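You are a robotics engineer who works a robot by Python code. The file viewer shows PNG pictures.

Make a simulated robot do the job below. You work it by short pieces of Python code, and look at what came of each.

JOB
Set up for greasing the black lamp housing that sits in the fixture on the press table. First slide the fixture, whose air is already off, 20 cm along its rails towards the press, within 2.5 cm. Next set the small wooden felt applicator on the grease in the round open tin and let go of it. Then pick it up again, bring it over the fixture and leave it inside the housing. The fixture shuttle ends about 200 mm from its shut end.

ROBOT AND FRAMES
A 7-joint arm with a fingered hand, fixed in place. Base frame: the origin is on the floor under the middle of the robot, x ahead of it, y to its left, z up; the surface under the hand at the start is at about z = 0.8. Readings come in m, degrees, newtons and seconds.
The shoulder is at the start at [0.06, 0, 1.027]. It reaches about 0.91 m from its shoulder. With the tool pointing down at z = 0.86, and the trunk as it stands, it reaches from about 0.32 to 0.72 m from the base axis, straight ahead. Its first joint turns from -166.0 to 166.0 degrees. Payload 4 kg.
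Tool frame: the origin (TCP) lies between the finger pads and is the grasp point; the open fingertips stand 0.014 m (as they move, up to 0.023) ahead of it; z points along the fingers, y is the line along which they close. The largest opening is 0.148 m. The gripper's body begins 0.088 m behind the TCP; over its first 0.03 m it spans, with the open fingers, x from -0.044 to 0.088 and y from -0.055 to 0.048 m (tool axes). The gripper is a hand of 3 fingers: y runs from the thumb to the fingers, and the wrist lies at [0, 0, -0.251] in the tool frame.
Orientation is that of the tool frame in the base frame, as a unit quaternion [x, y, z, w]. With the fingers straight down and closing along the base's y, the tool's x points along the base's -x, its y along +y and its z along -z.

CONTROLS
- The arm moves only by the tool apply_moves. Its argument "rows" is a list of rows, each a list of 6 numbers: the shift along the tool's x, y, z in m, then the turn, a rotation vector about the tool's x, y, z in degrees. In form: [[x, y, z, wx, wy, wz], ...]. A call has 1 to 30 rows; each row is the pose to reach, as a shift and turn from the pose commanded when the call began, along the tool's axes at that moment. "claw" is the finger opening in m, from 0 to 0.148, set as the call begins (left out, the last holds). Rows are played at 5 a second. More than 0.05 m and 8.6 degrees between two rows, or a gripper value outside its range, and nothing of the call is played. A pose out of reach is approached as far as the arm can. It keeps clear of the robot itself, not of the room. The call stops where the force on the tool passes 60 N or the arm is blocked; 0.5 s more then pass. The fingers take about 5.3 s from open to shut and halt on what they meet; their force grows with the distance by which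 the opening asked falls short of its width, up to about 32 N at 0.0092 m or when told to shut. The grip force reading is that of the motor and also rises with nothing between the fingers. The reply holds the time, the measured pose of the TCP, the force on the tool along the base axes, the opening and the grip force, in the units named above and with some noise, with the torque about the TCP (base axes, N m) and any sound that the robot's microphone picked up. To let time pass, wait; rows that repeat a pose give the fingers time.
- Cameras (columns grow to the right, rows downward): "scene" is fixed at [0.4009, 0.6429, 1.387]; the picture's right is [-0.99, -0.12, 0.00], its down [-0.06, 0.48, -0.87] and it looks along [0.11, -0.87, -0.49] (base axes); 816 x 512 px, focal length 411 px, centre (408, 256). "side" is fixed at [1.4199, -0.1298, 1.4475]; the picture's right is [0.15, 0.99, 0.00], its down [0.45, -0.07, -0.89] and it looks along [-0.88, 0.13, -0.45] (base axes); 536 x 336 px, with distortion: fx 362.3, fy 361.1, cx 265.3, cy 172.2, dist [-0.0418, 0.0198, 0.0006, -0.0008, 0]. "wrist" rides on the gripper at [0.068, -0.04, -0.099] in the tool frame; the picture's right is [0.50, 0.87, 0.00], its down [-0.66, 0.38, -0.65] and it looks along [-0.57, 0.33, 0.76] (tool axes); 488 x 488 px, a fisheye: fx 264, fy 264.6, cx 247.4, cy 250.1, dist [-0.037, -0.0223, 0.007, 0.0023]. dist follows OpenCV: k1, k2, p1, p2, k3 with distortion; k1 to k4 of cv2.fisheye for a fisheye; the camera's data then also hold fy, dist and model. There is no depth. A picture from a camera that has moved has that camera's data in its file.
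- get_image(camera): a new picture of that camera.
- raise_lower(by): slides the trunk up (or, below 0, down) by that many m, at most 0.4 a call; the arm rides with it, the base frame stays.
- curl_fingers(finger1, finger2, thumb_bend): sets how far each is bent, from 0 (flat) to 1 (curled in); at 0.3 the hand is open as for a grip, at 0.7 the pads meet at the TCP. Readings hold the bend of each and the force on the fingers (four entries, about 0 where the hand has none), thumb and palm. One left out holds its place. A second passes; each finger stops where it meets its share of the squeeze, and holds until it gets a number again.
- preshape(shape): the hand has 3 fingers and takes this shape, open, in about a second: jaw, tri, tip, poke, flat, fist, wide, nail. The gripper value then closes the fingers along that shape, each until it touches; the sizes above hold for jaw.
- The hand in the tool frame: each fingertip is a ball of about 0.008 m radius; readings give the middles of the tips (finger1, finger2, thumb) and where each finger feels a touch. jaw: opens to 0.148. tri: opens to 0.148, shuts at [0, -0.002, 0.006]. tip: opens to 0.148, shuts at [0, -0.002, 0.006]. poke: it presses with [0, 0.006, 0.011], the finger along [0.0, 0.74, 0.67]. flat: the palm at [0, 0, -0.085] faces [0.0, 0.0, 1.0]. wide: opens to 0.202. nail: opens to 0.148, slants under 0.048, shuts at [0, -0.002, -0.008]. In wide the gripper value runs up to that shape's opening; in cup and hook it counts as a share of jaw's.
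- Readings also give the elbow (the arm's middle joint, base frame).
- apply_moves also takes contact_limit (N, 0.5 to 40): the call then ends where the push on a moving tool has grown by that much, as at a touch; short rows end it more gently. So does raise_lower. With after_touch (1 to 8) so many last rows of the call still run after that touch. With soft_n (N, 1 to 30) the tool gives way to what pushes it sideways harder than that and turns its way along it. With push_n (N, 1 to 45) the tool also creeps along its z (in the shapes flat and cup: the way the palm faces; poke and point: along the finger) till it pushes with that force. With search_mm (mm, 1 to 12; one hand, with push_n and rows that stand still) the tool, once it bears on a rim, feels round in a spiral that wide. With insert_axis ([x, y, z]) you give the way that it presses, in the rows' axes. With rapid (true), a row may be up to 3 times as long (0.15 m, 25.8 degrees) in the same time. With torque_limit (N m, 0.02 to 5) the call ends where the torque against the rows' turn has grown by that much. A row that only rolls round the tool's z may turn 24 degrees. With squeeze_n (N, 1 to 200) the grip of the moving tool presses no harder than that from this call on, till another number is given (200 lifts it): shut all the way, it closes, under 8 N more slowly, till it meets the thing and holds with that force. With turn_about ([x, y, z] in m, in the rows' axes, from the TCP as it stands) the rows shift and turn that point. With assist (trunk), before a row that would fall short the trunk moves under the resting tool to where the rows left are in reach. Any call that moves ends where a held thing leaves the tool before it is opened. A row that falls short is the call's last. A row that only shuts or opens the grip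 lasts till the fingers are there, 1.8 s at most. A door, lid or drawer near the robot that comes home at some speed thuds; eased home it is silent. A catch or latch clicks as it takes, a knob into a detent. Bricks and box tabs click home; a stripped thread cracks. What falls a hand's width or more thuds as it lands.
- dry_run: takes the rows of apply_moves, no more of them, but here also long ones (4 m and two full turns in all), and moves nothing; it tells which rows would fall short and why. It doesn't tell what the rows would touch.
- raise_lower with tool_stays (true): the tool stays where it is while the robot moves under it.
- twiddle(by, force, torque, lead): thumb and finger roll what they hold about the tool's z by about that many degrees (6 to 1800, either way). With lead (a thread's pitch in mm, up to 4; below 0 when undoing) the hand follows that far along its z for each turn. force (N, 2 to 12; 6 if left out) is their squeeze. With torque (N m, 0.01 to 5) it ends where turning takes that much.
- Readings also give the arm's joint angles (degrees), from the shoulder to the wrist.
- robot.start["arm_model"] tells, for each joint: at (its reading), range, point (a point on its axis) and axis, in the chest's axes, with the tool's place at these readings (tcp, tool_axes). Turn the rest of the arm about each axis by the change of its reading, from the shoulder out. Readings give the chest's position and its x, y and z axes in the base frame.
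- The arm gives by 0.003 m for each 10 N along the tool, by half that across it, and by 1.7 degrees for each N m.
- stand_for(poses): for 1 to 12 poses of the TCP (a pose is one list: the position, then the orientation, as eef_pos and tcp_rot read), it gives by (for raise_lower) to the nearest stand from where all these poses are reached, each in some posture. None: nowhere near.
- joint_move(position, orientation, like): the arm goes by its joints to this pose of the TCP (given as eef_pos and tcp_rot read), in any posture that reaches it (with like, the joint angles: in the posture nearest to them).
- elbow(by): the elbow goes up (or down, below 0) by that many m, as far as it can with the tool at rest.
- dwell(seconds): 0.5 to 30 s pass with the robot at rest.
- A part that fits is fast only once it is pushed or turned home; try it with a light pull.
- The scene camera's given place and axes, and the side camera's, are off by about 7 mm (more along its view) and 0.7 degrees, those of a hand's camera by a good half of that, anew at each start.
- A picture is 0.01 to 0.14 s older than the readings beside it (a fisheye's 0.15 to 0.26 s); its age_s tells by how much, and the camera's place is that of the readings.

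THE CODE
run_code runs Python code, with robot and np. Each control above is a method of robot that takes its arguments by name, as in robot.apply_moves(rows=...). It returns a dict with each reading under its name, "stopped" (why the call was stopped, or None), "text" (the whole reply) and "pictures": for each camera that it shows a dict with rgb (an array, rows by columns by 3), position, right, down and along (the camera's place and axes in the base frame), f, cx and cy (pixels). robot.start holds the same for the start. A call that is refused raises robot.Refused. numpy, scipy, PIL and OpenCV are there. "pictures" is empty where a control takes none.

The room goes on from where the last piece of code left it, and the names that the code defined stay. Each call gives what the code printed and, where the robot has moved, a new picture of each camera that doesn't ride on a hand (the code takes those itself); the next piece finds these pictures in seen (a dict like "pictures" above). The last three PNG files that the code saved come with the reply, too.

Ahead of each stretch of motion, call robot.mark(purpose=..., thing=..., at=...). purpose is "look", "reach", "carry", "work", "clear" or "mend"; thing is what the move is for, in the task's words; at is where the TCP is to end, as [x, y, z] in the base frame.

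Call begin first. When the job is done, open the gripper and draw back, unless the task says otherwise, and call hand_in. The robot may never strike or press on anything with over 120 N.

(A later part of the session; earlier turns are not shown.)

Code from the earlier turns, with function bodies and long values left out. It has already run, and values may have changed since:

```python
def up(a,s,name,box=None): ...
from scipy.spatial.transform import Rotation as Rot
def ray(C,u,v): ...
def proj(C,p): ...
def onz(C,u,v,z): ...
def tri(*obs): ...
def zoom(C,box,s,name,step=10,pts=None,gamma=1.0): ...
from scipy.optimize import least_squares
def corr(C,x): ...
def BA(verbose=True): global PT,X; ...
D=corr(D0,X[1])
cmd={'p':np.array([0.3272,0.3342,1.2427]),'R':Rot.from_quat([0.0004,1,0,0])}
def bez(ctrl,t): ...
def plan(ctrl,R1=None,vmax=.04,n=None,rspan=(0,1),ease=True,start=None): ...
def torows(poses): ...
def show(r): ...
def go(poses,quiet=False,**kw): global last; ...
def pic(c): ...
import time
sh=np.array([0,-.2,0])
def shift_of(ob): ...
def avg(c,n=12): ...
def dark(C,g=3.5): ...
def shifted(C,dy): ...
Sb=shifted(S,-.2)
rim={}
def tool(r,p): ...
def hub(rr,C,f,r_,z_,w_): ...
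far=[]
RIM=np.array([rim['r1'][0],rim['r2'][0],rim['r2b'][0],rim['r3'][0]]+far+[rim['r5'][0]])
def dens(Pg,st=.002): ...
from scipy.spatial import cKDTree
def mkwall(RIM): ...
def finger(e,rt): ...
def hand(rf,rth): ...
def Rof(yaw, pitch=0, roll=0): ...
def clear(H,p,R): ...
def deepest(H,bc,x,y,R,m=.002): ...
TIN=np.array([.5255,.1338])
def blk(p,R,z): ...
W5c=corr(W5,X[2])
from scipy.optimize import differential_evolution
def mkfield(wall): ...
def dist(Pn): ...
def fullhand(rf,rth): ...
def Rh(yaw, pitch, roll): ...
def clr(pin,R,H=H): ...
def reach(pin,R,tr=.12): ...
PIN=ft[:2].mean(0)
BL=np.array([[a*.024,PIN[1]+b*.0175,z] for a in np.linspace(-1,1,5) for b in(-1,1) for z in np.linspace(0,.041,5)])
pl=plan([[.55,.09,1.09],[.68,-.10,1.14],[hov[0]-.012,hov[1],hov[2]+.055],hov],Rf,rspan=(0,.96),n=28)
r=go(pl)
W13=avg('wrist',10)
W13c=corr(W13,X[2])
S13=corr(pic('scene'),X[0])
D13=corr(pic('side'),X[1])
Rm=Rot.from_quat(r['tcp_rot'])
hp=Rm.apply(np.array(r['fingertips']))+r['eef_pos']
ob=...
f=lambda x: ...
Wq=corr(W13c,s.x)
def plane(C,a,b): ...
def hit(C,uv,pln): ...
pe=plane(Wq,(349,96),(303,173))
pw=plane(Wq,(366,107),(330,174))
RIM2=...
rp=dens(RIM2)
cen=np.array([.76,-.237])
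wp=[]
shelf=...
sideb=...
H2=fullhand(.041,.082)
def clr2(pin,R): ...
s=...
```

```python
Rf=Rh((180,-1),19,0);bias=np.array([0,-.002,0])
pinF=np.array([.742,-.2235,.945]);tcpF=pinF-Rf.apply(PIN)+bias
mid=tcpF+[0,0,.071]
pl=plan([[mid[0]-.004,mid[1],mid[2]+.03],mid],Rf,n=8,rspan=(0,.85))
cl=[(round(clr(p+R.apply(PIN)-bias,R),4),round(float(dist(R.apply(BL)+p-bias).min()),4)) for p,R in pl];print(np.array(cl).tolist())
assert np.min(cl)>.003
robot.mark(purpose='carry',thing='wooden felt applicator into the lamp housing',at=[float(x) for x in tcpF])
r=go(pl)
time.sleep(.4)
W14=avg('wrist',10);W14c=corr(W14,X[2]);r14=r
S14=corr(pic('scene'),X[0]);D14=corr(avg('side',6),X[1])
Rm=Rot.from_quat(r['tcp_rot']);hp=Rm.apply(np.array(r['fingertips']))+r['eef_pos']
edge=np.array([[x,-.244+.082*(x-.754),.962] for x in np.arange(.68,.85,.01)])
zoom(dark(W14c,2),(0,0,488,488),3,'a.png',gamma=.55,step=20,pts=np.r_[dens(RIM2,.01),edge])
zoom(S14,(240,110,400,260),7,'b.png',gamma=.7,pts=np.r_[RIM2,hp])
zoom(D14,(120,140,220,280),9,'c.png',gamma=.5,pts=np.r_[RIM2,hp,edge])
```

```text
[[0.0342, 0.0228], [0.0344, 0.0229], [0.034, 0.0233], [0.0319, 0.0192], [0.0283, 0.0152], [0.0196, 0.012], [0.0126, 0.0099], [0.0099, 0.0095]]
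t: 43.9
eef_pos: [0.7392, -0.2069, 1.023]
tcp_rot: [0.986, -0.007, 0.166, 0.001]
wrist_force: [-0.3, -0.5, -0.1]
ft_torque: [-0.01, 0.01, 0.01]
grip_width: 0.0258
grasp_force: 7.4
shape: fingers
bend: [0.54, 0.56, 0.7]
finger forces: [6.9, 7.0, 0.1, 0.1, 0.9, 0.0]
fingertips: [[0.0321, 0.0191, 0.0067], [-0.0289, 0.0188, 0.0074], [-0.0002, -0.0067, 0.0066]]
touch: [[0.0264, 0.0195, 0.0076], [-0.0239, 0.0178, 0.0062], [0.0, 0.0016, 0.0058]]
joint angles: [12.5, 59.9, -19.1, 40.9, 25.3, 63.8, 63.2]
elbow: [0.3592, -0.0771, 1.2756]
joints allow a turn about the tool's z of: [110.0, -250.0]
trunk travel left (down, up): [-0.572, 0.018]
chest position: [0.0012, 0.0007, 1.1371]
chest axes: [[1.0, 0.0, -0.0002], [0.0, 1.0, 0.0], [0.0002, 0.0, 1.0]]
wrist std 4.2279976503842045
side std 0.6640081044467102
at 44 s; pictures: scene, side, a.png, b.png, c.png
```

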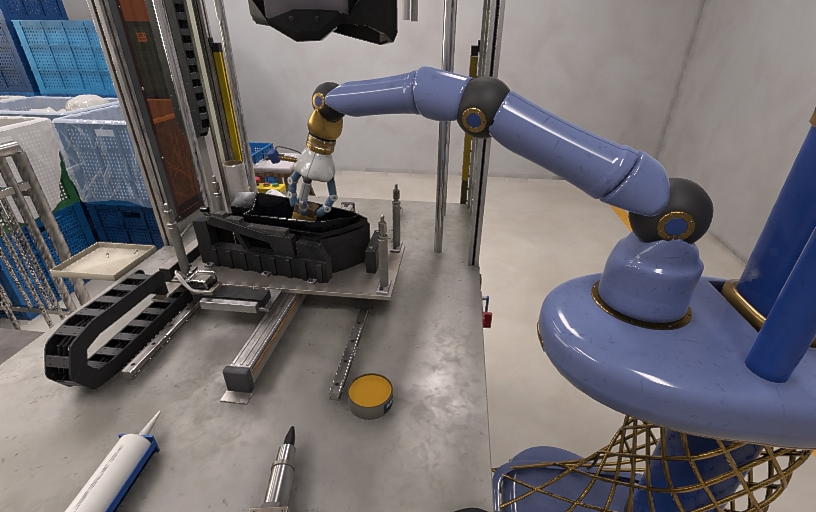

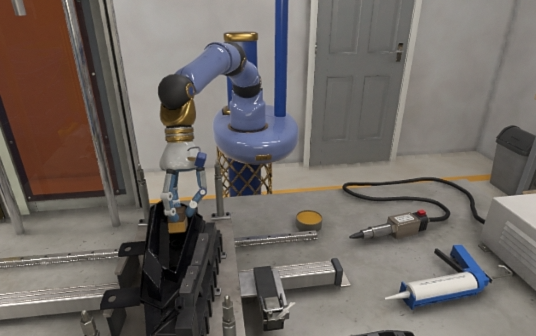

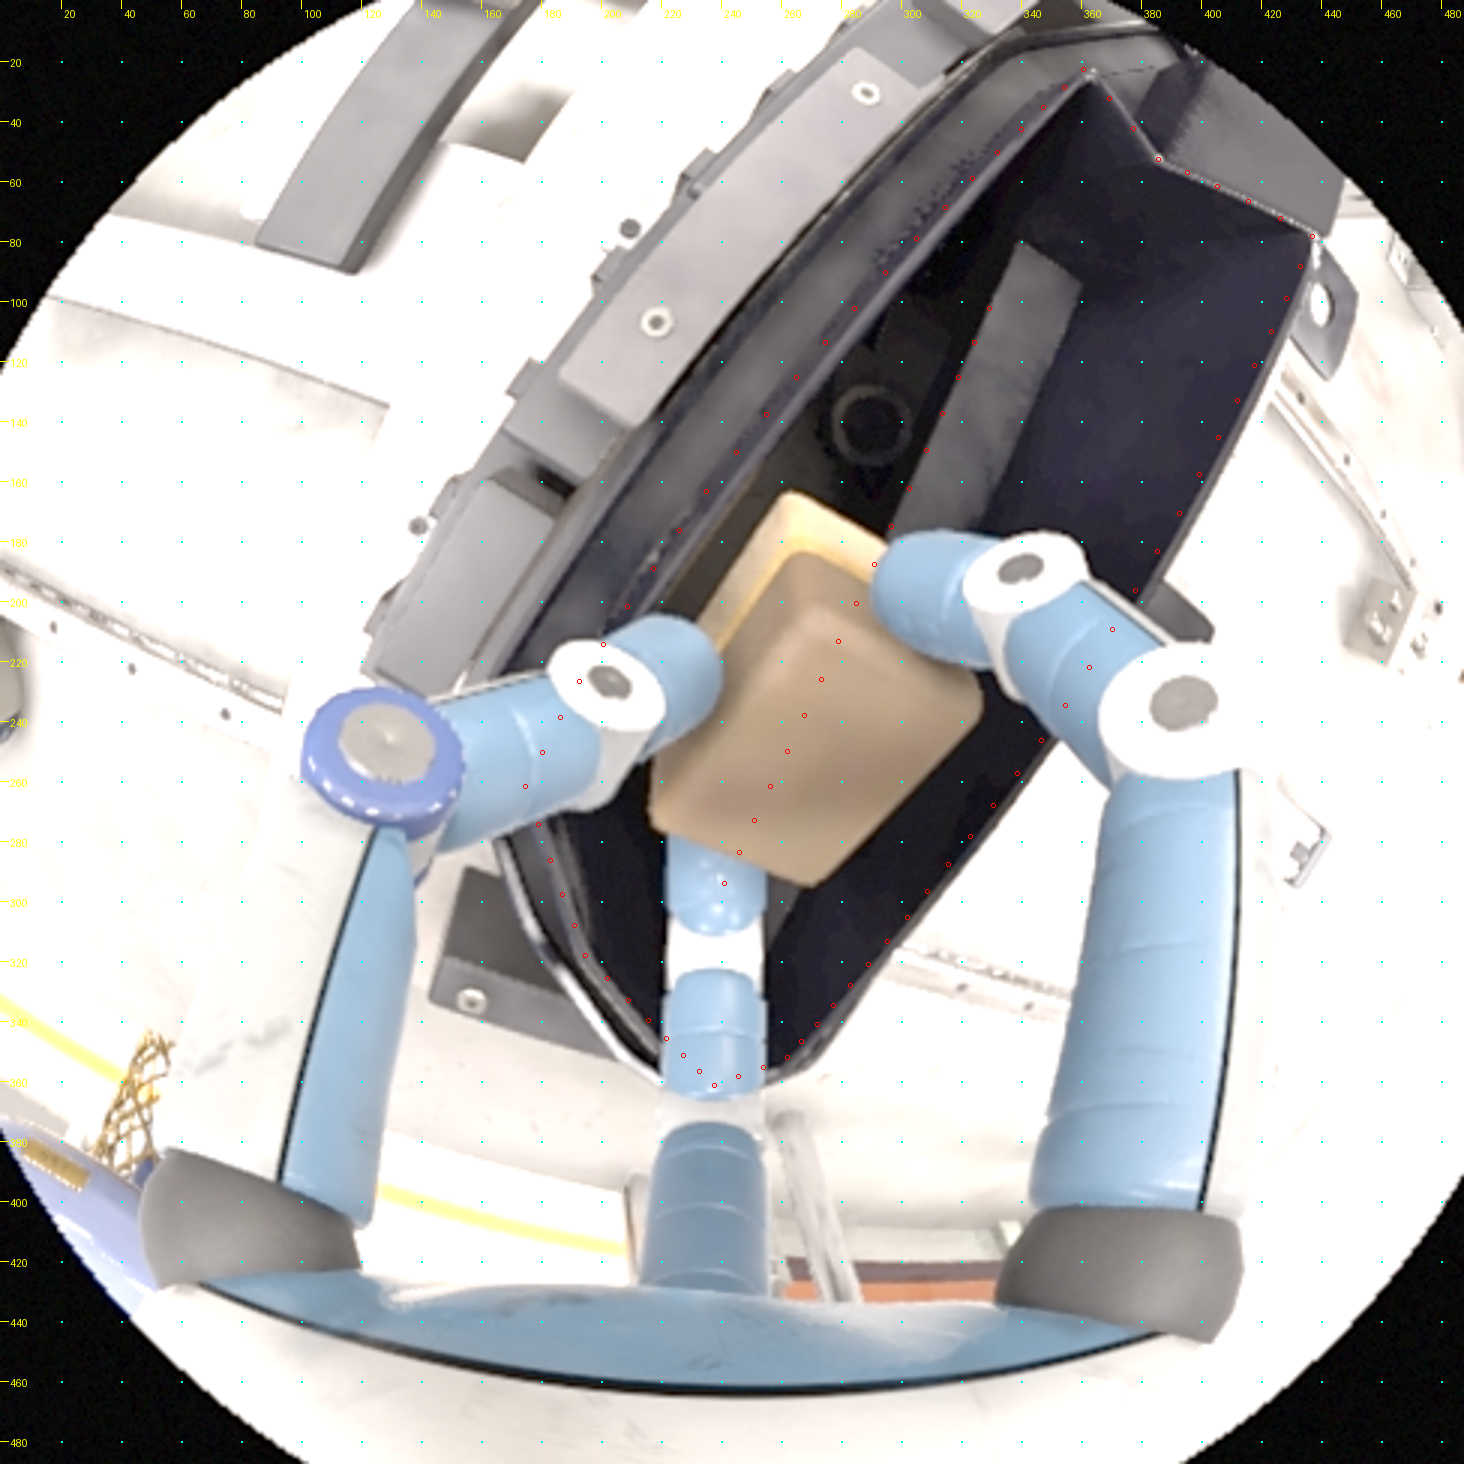

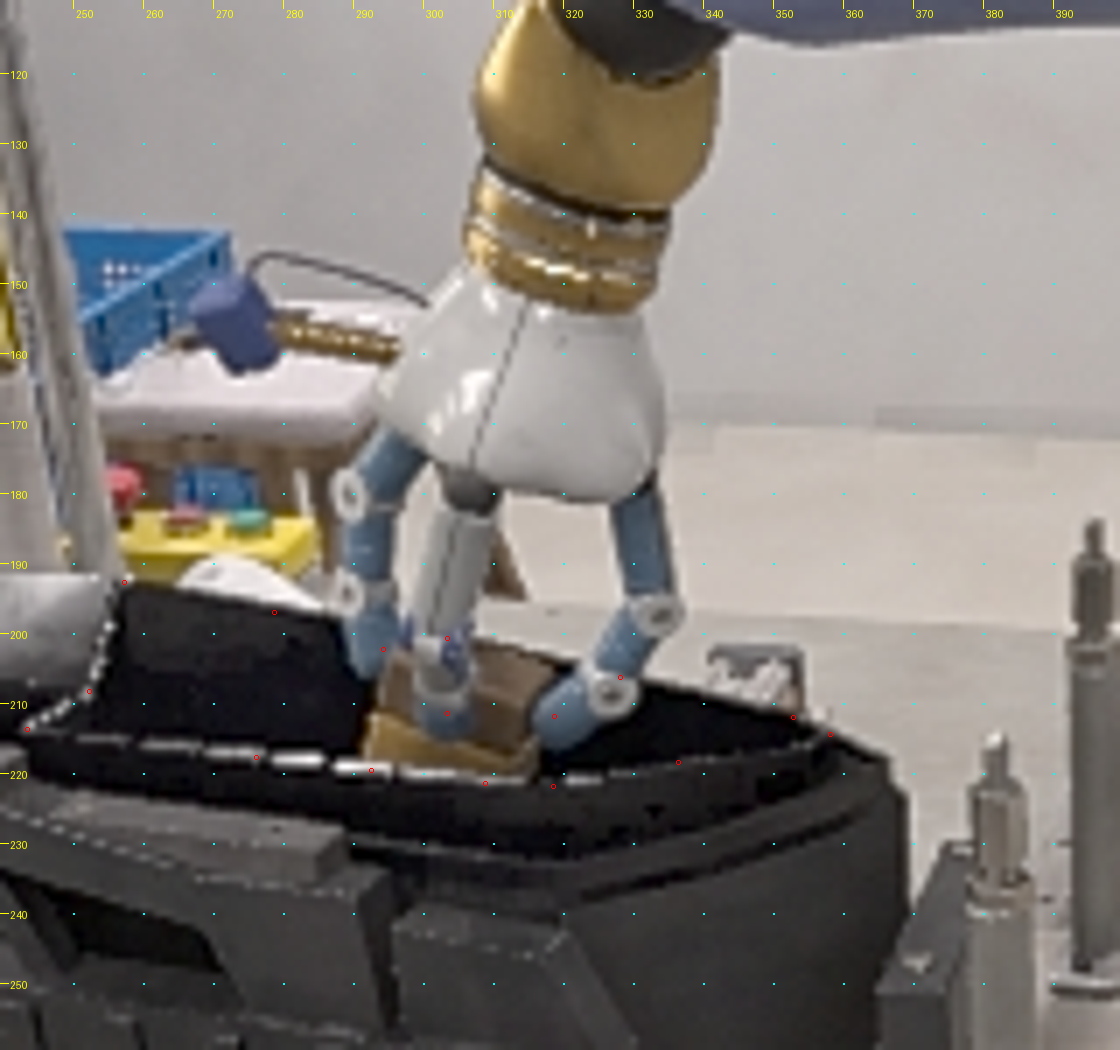

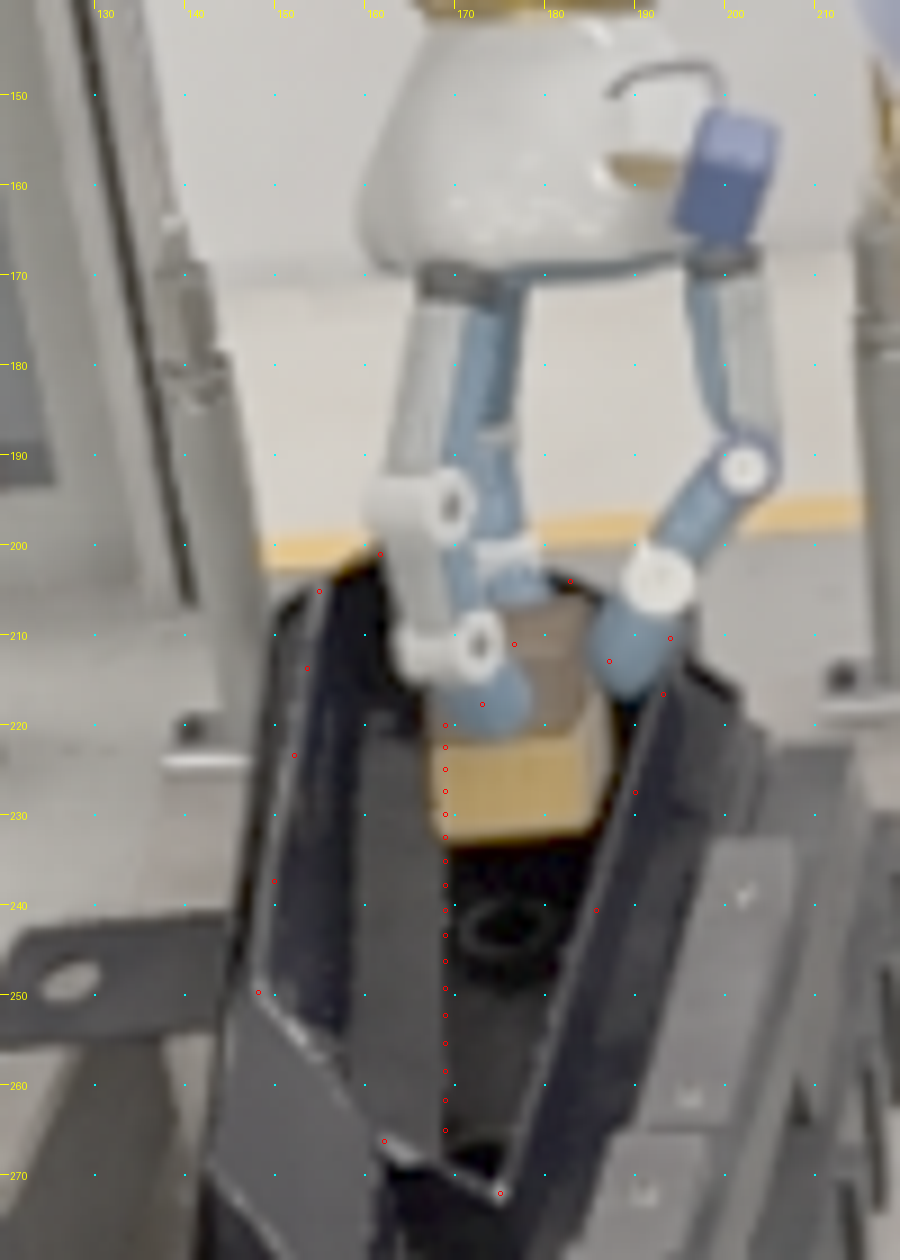

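```python
print([onz(D,u,v,.9917).round(4) for u,v in[(167.8,232.7),(185.3,232)]])
ob=[(PT['s1']+sh,218,107),(PT['s2']+sh,288,31),(rim['r1'][0],363,24.5),(rim['r5'][0],385.5,53),(rim['r4'][0],438.5,78),(np.array([.7035,-.1884,.998]),178,266)]
f=lambda x:np.r_[np.concatenate([proj(corr(W14c,x),p)-[u,v] for p,u,v in ob[:5]]),x[:3]/.003,x[3:]/.002]
s=least_squares(f,np.zeros(6),x_scale=.01,loss='soft_l1');Wr=corr(W14c,s.x);print((Wr['position']-W14c['position']).round(4),f(s.x).round(1),Wr['position'])
print('felt corner',tri((Wr,263,162),(D,185.3,232)))
print('shelf corner',tri((Wr,341,80),(Wq,349,95)),tri((Wr,360,95),(Wq,365.5,107)))
print('shelf edge',[onz(Wr,u,v,.962).round(4) for u,v in[(297,176),(320,125)]])
print('boss2',tri((Wr,290,141.5),(Wq,308.5,146),(D,173,268.5),(W5c,96.5,262.5)))
zoom(dark(Wr,8),(190,60,380,260),6,'a.png',gamma=.7,step=10)
```

```text
[array([ 0.7722, -0.2414,  0.9917]), array([ 0.7751, -0.2052,  0.9917])]
[-0.      0.002   0.0006] [ 0.2 -1.3 -2.8 -0.4 -0.4  0.1  1.6  1.8 -0.1  0.4 -0.5 -0.2 -0.4  0.1
 -0.2  0.2] [ 0.77168623 -0.17255126  1.13592815]
felt corner (array([ 0.7757, -0.2061,  0.9924]), [0.001, 0.001])
shelf corner (array([ 0.8638, -0.2355,  0.9594]), [0.0004, 0.0004]) (array([ 0.8638, -0.2548,  0.9602]), [0.0001, 0.0001])
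shelf edge [array([ 0.7795, -0.2406,  0.962 ]), array([ 0.8207, -0.2373,  0.962 ])]
boss2 (array([ 0.8041, -0.2367,  0.9224]), [0.0009, 0.002, 0.0006, 0.0029])
at 44 s; pictures: a.png
```

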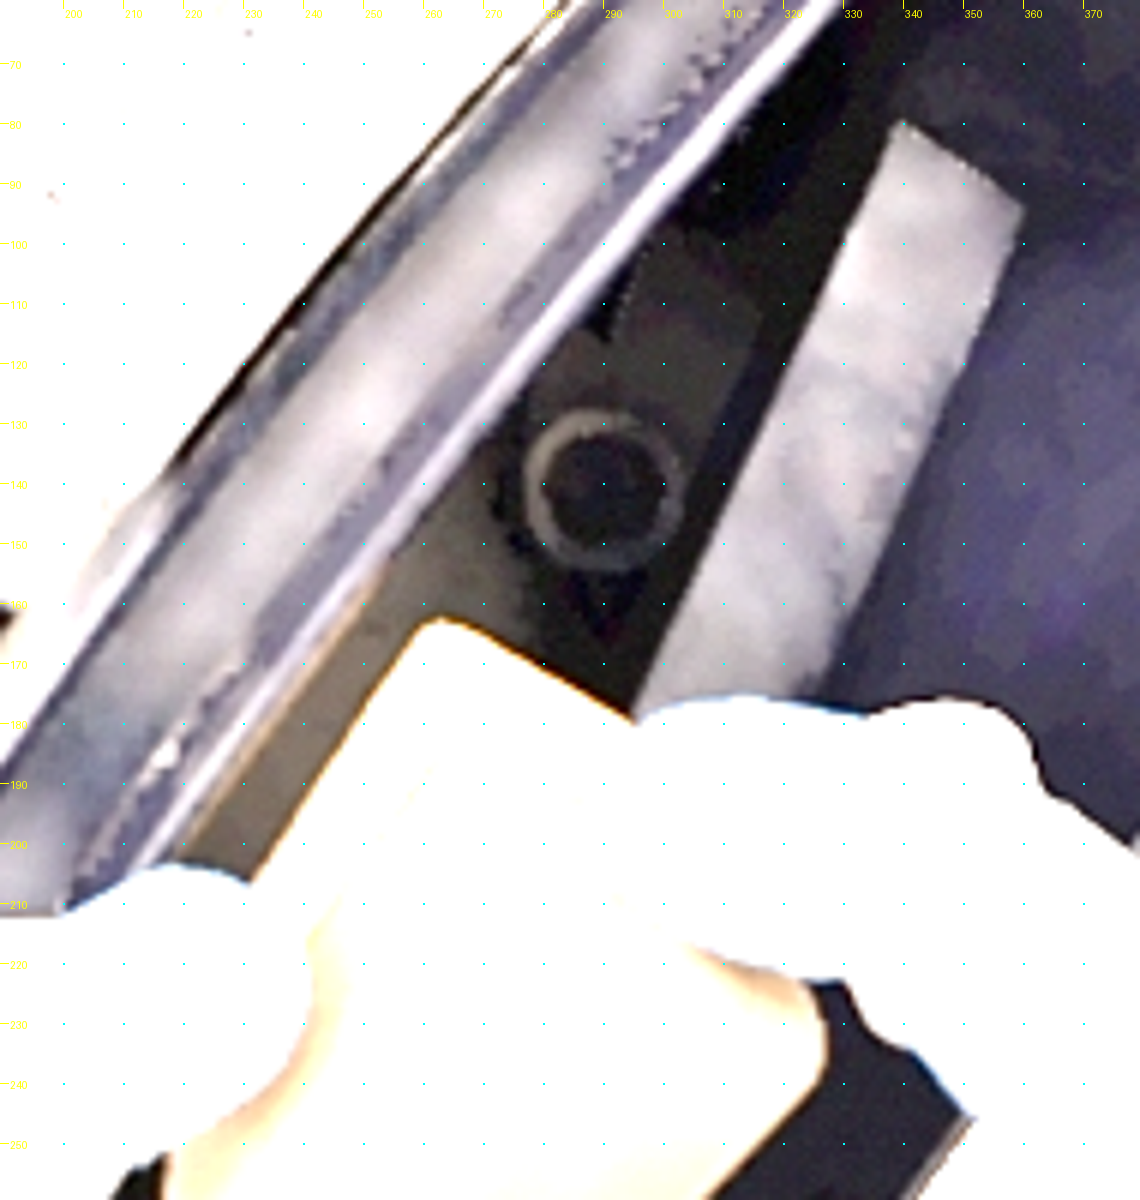

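```python
r=robot.curl_fingers(thumb_bend=.3);show(r)
time.sleep(1.8)
W15=pic('wrist')
zoom(dark(W15,1.5),(0,0,488,488),2,'a.png',gamma=.55,step=20)
print(robot.dry_run(rows=torows([(cmd['p']+[-.004,.001,-.072],Rf)]))['text'])
```

```text
t: 44.9
eef_pos: [0.7392, -0.2069, 1.0233]
tcp_rot: [0.986, -0.007, 0.166, 0.001]
wrist_force: [-0.6, 0.3, 0.1]
mean force: [0.29, 0.1, -0.37]
ft_torque: [-0.02, -0.01, -0.01]
grip_width: 0.0495
grasp_force: 6.1
shape: fingers
bend: [0.54, 0.55, 0.62]
finger forces: [6.2, 6.2, 0.0, 0.1, 0.1, 0.0]
fingertips: [[0.0321, 0.0191, 0.0067], [-0.0302, 0.0181, 0.007], [0.0002, -0.0373, 0.0133]]
touch: [[0.0259, 0.019, 0.008], [-0.0238, 0.0177, 0.0064], -]
joint angles: [12.5, 59.9, -19.1, 40.9, 25.3, 63.8, 63.1]
elbow: [0.3592, -0.0771, 1.2756]
trunk travel left (down, up): [-0.572, 0.018]
chest position: [0.0012, 0.0007, 1.1371]
chest axes: [[1.0, 0.0, -0.0002], [0.0, 1.0, 0.0], [0.0002, 0.0, 1.0]]
every row is in reach
fingertips at the last pose, as now bent (base frame): [[0.768, -0.226, 0.954], [0.709, -0.224, 0.934], [0.74, -0.169, 0.938]]
at 45 s; pictures: scene, side, a.png
```

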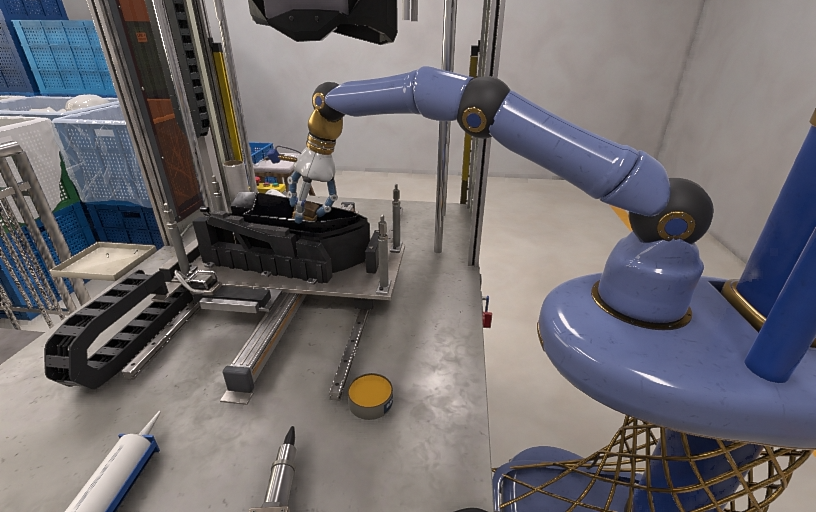

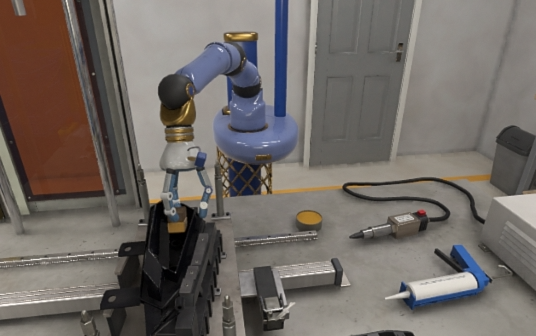

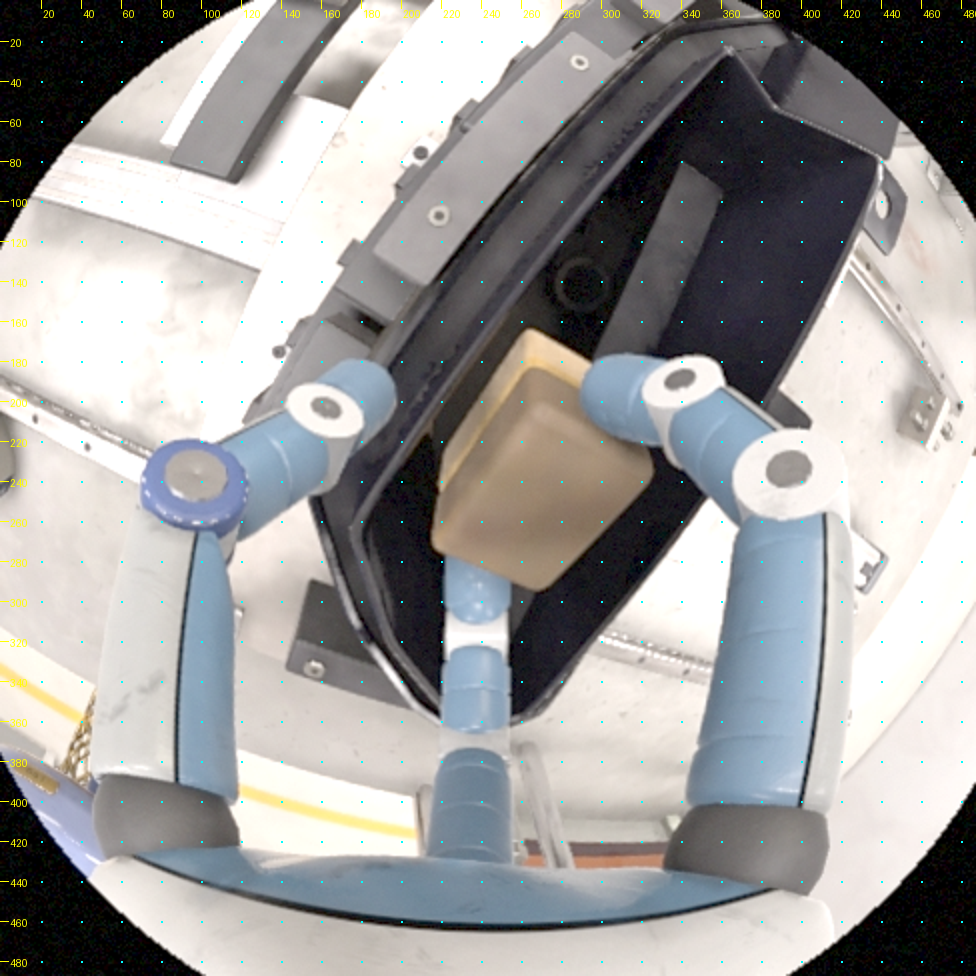

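```python
p0=cmd['p'].copy();n=20
pl=[(p0+np.array([-.004,.0015,0])*min(1,i/4)+[0,0,-.072*i/n],Rf) for i in range(1,n+1)]
r=go(pl,contact_limit=2.5)
W16=avg('wrist',8);W16c=corr(W16,X[2]);r16=r
S16=corr(pic('scene'),X[0]);D16=corr(avg('side',6),X[1])
Rm=Rot.from_quat(r['tcp_rot']);hp=Rm.apply(np.array(r['fingertips']))+r['eef_pos'];print(hp.round(4),(Rm.apply(BL)+r['eef_pos']).min(0))
zoom(dark(W16c,2),(0,0,488,488),2.5,'a.png',gamma=.55,step=20,pts=np.r_[edge])
zoom(S16,(240,130,400,280),7,'b.png',gamma=.7)
zoom(D16,(130,160,240,290),9,'c.png',gamma=.5)
```

```text
STOPPED stopped in row 13: the force on the tool changed by as much as was asked; the commanded pose now lies on the row's line, as far along as the tool got
t: 48.1
eef_pos: [0.7367, -0.2068, 0.9826]
tcp_rot: [0.986, -0.007, 0.166, 0.001]
wrist_force: [-0.2, 0.3, -0.3]
ft_torque: [0.02, -0.02, -0.02]
grip_width: 0.0711
grasp_force: 6.2
shape: fingers
bend: [0.54, 0.55, 0.57]
finger forces: [6.1, 6.2, 0.1, 0.1, 0.0, 0.0]
fingertips: [[0.0321, 0.0191, 0.0067], [-0.0302, 0.0181, 0.007], [-0.0002, -0.0607, 0.0128]]
touch: [[0.0255, 0.0191, 0.0076], [-0.0243, 0.0182, 0.0075], -]
joint angles: [11.9, 60.1, -18.1, 47.6, 25.9, 57.1, 61.0]
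elbow: [0.3597, -0.0753, 1.2774]
joints allow a turn about the tool's z of: [120.0, -260.0]
trunk travel left (down, up): [-0.572, 0.018]
chest position: [0.0011, 0.0007, 1.137]
chest axes: [[1.0, 0.0, -0.0001], [0.0, 1.0, 0.0], [0.0001, 0.0, 1.0]]
stopped in row 13: the force on the tool changed by as much as was asked; the commanded pose now lies on the row's line, as far along as the tool got
wrist std 2.9633049995847376
side std 0.6644703232030678
[[ 0.769  -0.2264  0.9868]
 [ 0.7102 -0.2245  0.9661]
 [ 0.7416 -0.1462  0.9705]] [ 0.71350994 -0.24374592  0.93598895]
at 48 s; pictures: scene, side, a.png, b.png, c.png
```

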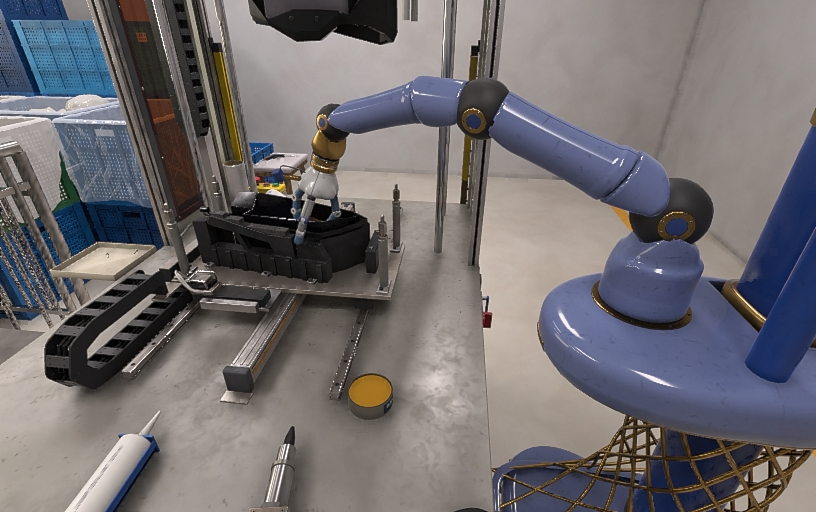

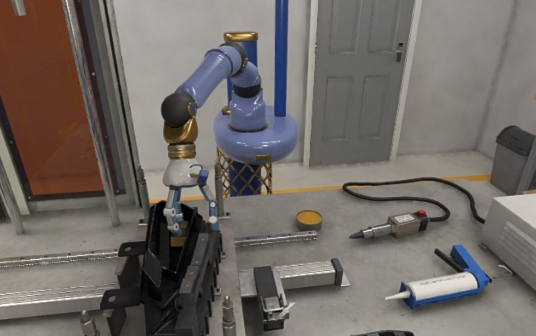

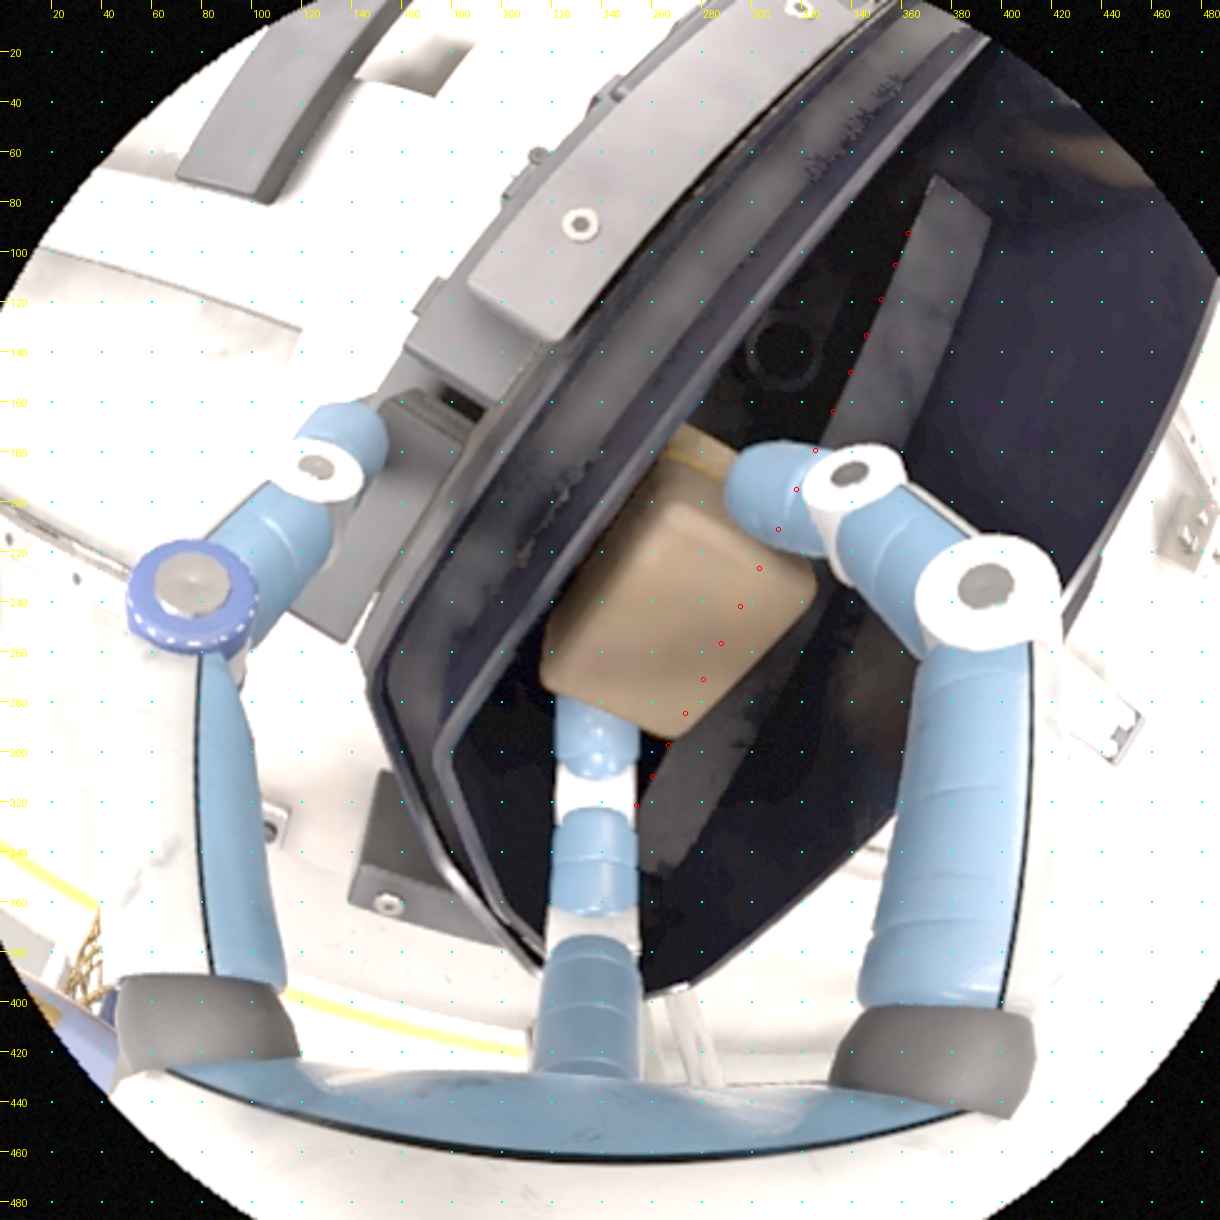

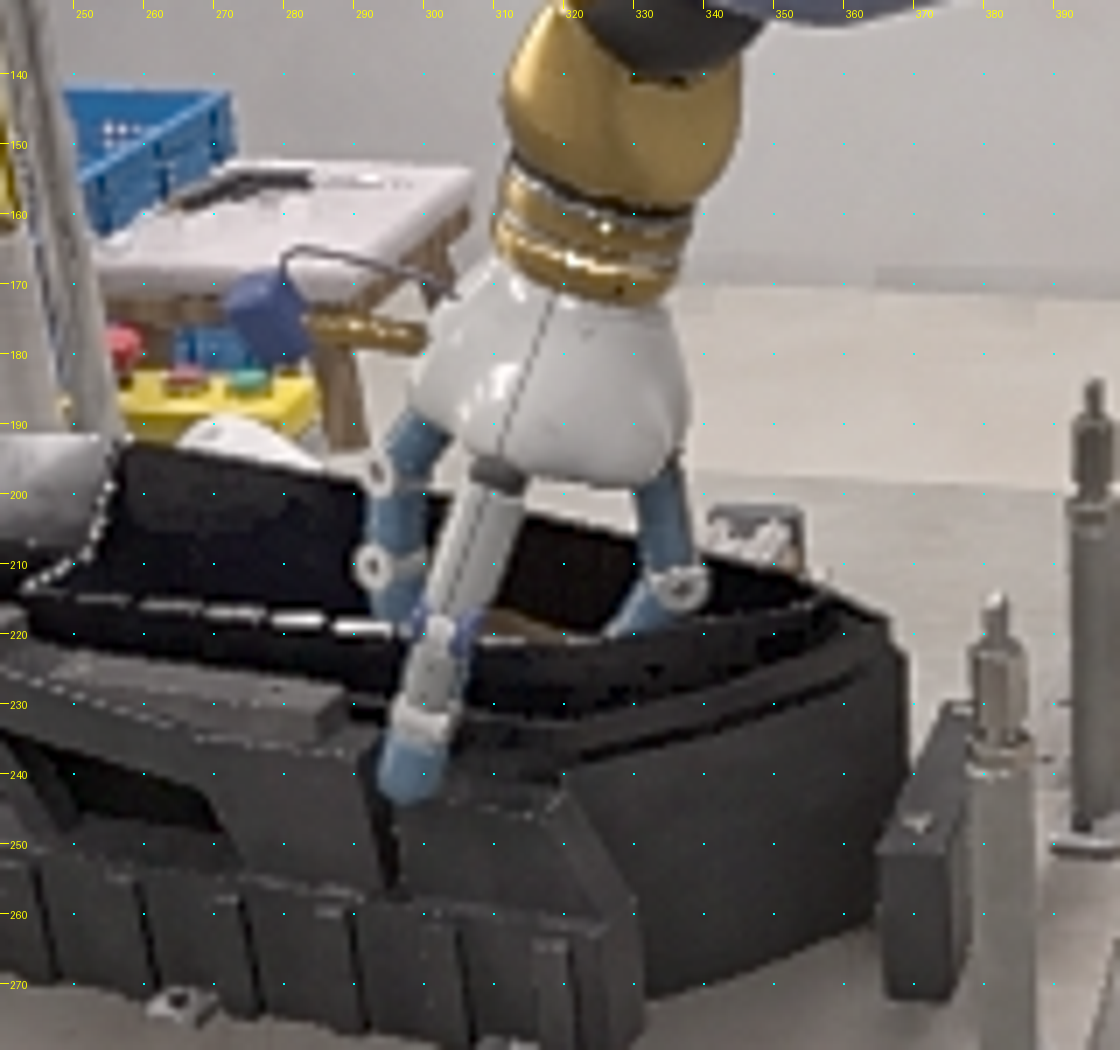

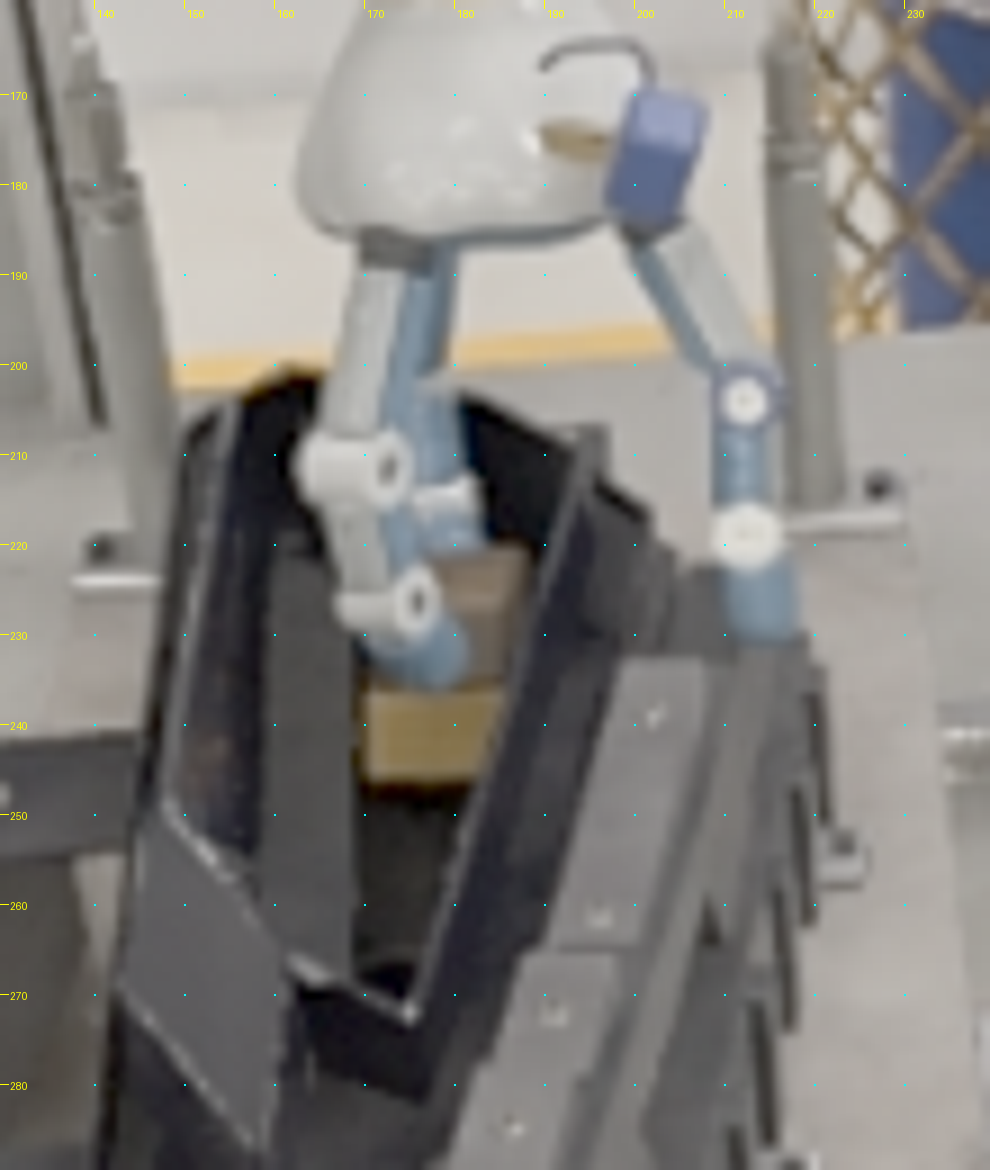

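```python
r=robot.curl_fingers(thumb_bend=.3);show(r)
Rm=Rot.from_quat(r['tcp_rot']);hp=Rm.apply(np.array(r['fingertips']))+r['eef_pos'];print(hp.round(4))
zoom(pic('side'),(130,160,240,290),7,'c.png',gamma=.5)
```

```text
t: 49.0
eef_pos: [0.7354, -0.2056, 0.9825]
tcp_rot: [0.986, -0.007, 0.166, 0.001]
wrist_force: [0.4, 1.1, -0.5]
mean force: [0.08, -0.03, -0.19]
ft_torque: [-0.01, 0.0, -0.01]
grip_width: 0.0933
grasp_force: 5.8
shape: fingers
bend: [0.54, 0.55, 0.31]
finger forces: [6.1, 6.2, 0.0, 0.0, 0.0, 0.1]
fingertips: [[0.0321, 0.0191, 0.0067], [-0.0302, 0.0181, 0.007], [0.0009, -0.0849, 0.0052]]
touch: [[0.0264, 0.0197, 0.0068], [-0.0239, 0.0178, 0.0071], -]
joint angles: [11.9, 59.9, -18.1, 48.1, 25.9, 56.8, 60.8]
elbow: [0.3595, -0.0738, 1.2769]
trunk travel left (down, up): [-0.572, 0.018]
chest position: [0.0012, 0.0007, 1.1371]
chest axes: [[1.0, 0.0, -0.0002], [0.0, 1.0, 0.0], [0.0002, 0.0, 1.0]]
[[ 0.7677 -0.2252  0.9867]
 [ 0.7089 -0.2233  0.966 ]
 [ 0.7392 -0.1207  0.9779]]
at 49 s; pictures: scene, side, c.png
```

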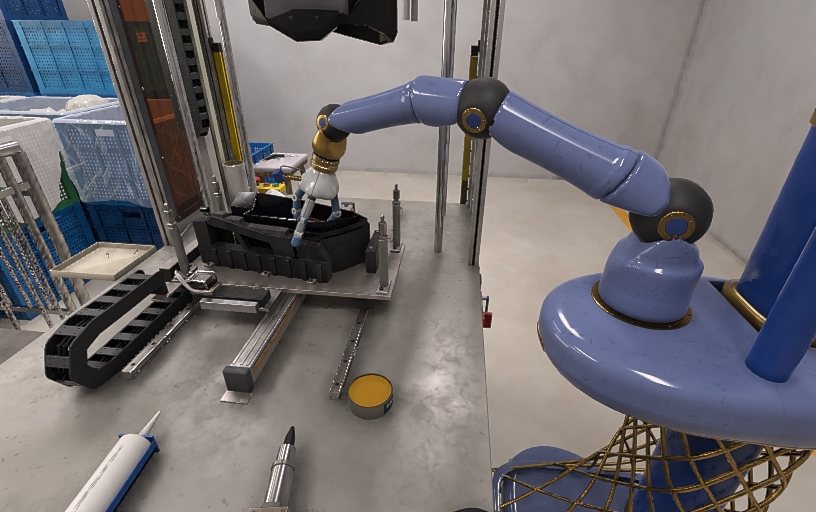

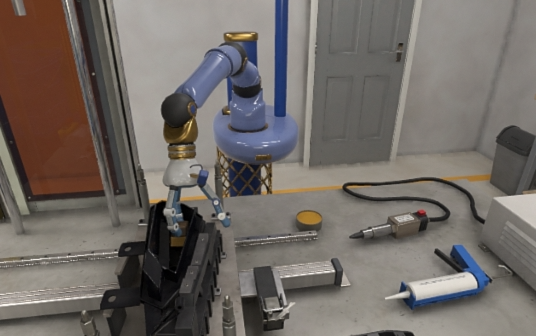

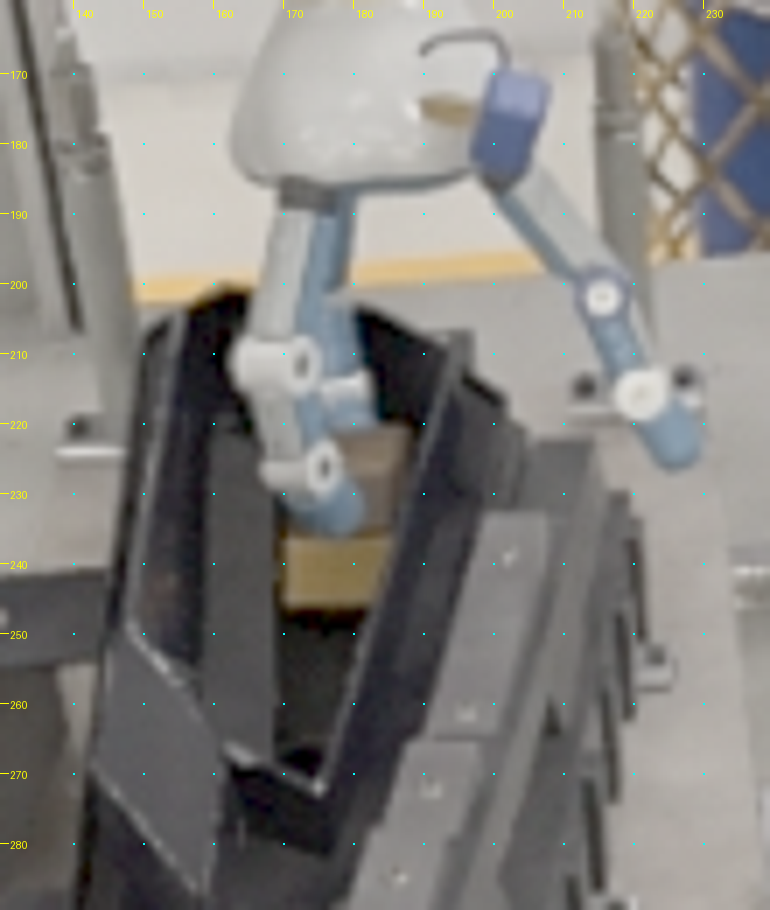

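```python
cmd['p']=np.r_[p0[:2]+[-.004,.0015],.9825];cmd['R']=Rf
p1=cmd['p'].copy();n=12
r=go([(p1+[0,-.001*i/n,-.036*i/n],Rf) for i in range(1,n+1)],contact_limit=2.5)
W17=avg('wrist',8);W17c=corr(W17,X[2]);r17=r
S17=corr(pic('scene'),X[0]);D17=corr(avg('side',6),X[1])
Rm=Rot.from_quat(r['tcp_rot']);hp=Rm.apply(np.array(r['fingertips']))+r['eef_pos'];print(hp.round(4),(Rm.apply(BL)+r['eef_pos']).min(0))
zoom(dark(W17c,2),(0,0,488,488),2.5,'a.png',gamma=.55,step=20,pts=np.r_[edge])
zoom(S17,(240,130,400,280),7,'b.png',gamma=.7)
zoom(D17,(130,160,240,290),9,'c.png',gamma=.45)
```

```text
STOPPED stopped in row 8: the force on the tool changed by as much as was asked; the commanded pose now lies on the row's line, as far along as the tool got
t: 51.1
eef_pos: [0.7352, -0.2057, 0.9674]
tcp_rot: [0.986, -0.007, 0.166, 0.001]
wrist_force: [0.6, -0.1, 0.4]
ft_torque: [-0.03, 0.01, 0.02]
grip_width: 0.0937
grasp_force: 6.5
shape: fingers
bend: [0.54, 0.55, 0.31]
finger forces: [6.2, 6.2, 0.1, 0.0, 0.1, 0.1]
fingertips: [[0.0321, 0.0191, 0.0067], [-0.0298, 0.0177, 0.0066], [0.0009, -0.0849, 0.0052]]
touch: [[0.0264, 0.019, 0.0069], [-0.0241, 0.0181, 0.0071], -]
joint angles: [12.0, 61.1, -17.8, 48.5, 26.1, 55.3, 60.5]
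elbow: [0.3657, -0.0761, 1.2709]
joints allow a turn about the tool's z of: [120.0, -260.0]
trunk travel left (down, up): [-0.572, 0.018]
chest position: [0.0012, 0.0007, 1.137]
chest axes: [[1.0, 0.0, -0.0002], [0.0, 1.0, 0.0], [0.0002, 0.0, 1.0]]
stopped in row 8: the force on the tool changed by as much as was asked; the commanded pose now lies on the row's line, as far along as the tool got
wrist std 3.2412646183210403
side std 0.6648265340198338
[[ 0.7675 -0.2253  0.9716]
 [ 0.709  -0.223   0.9514]
 [ 0.739  -0.1208  0.9628]] [ 0.71200994 -0.24264592  0.92078895]
at 51 s; pictures: scene, side, a.png, b.png, c.png
```

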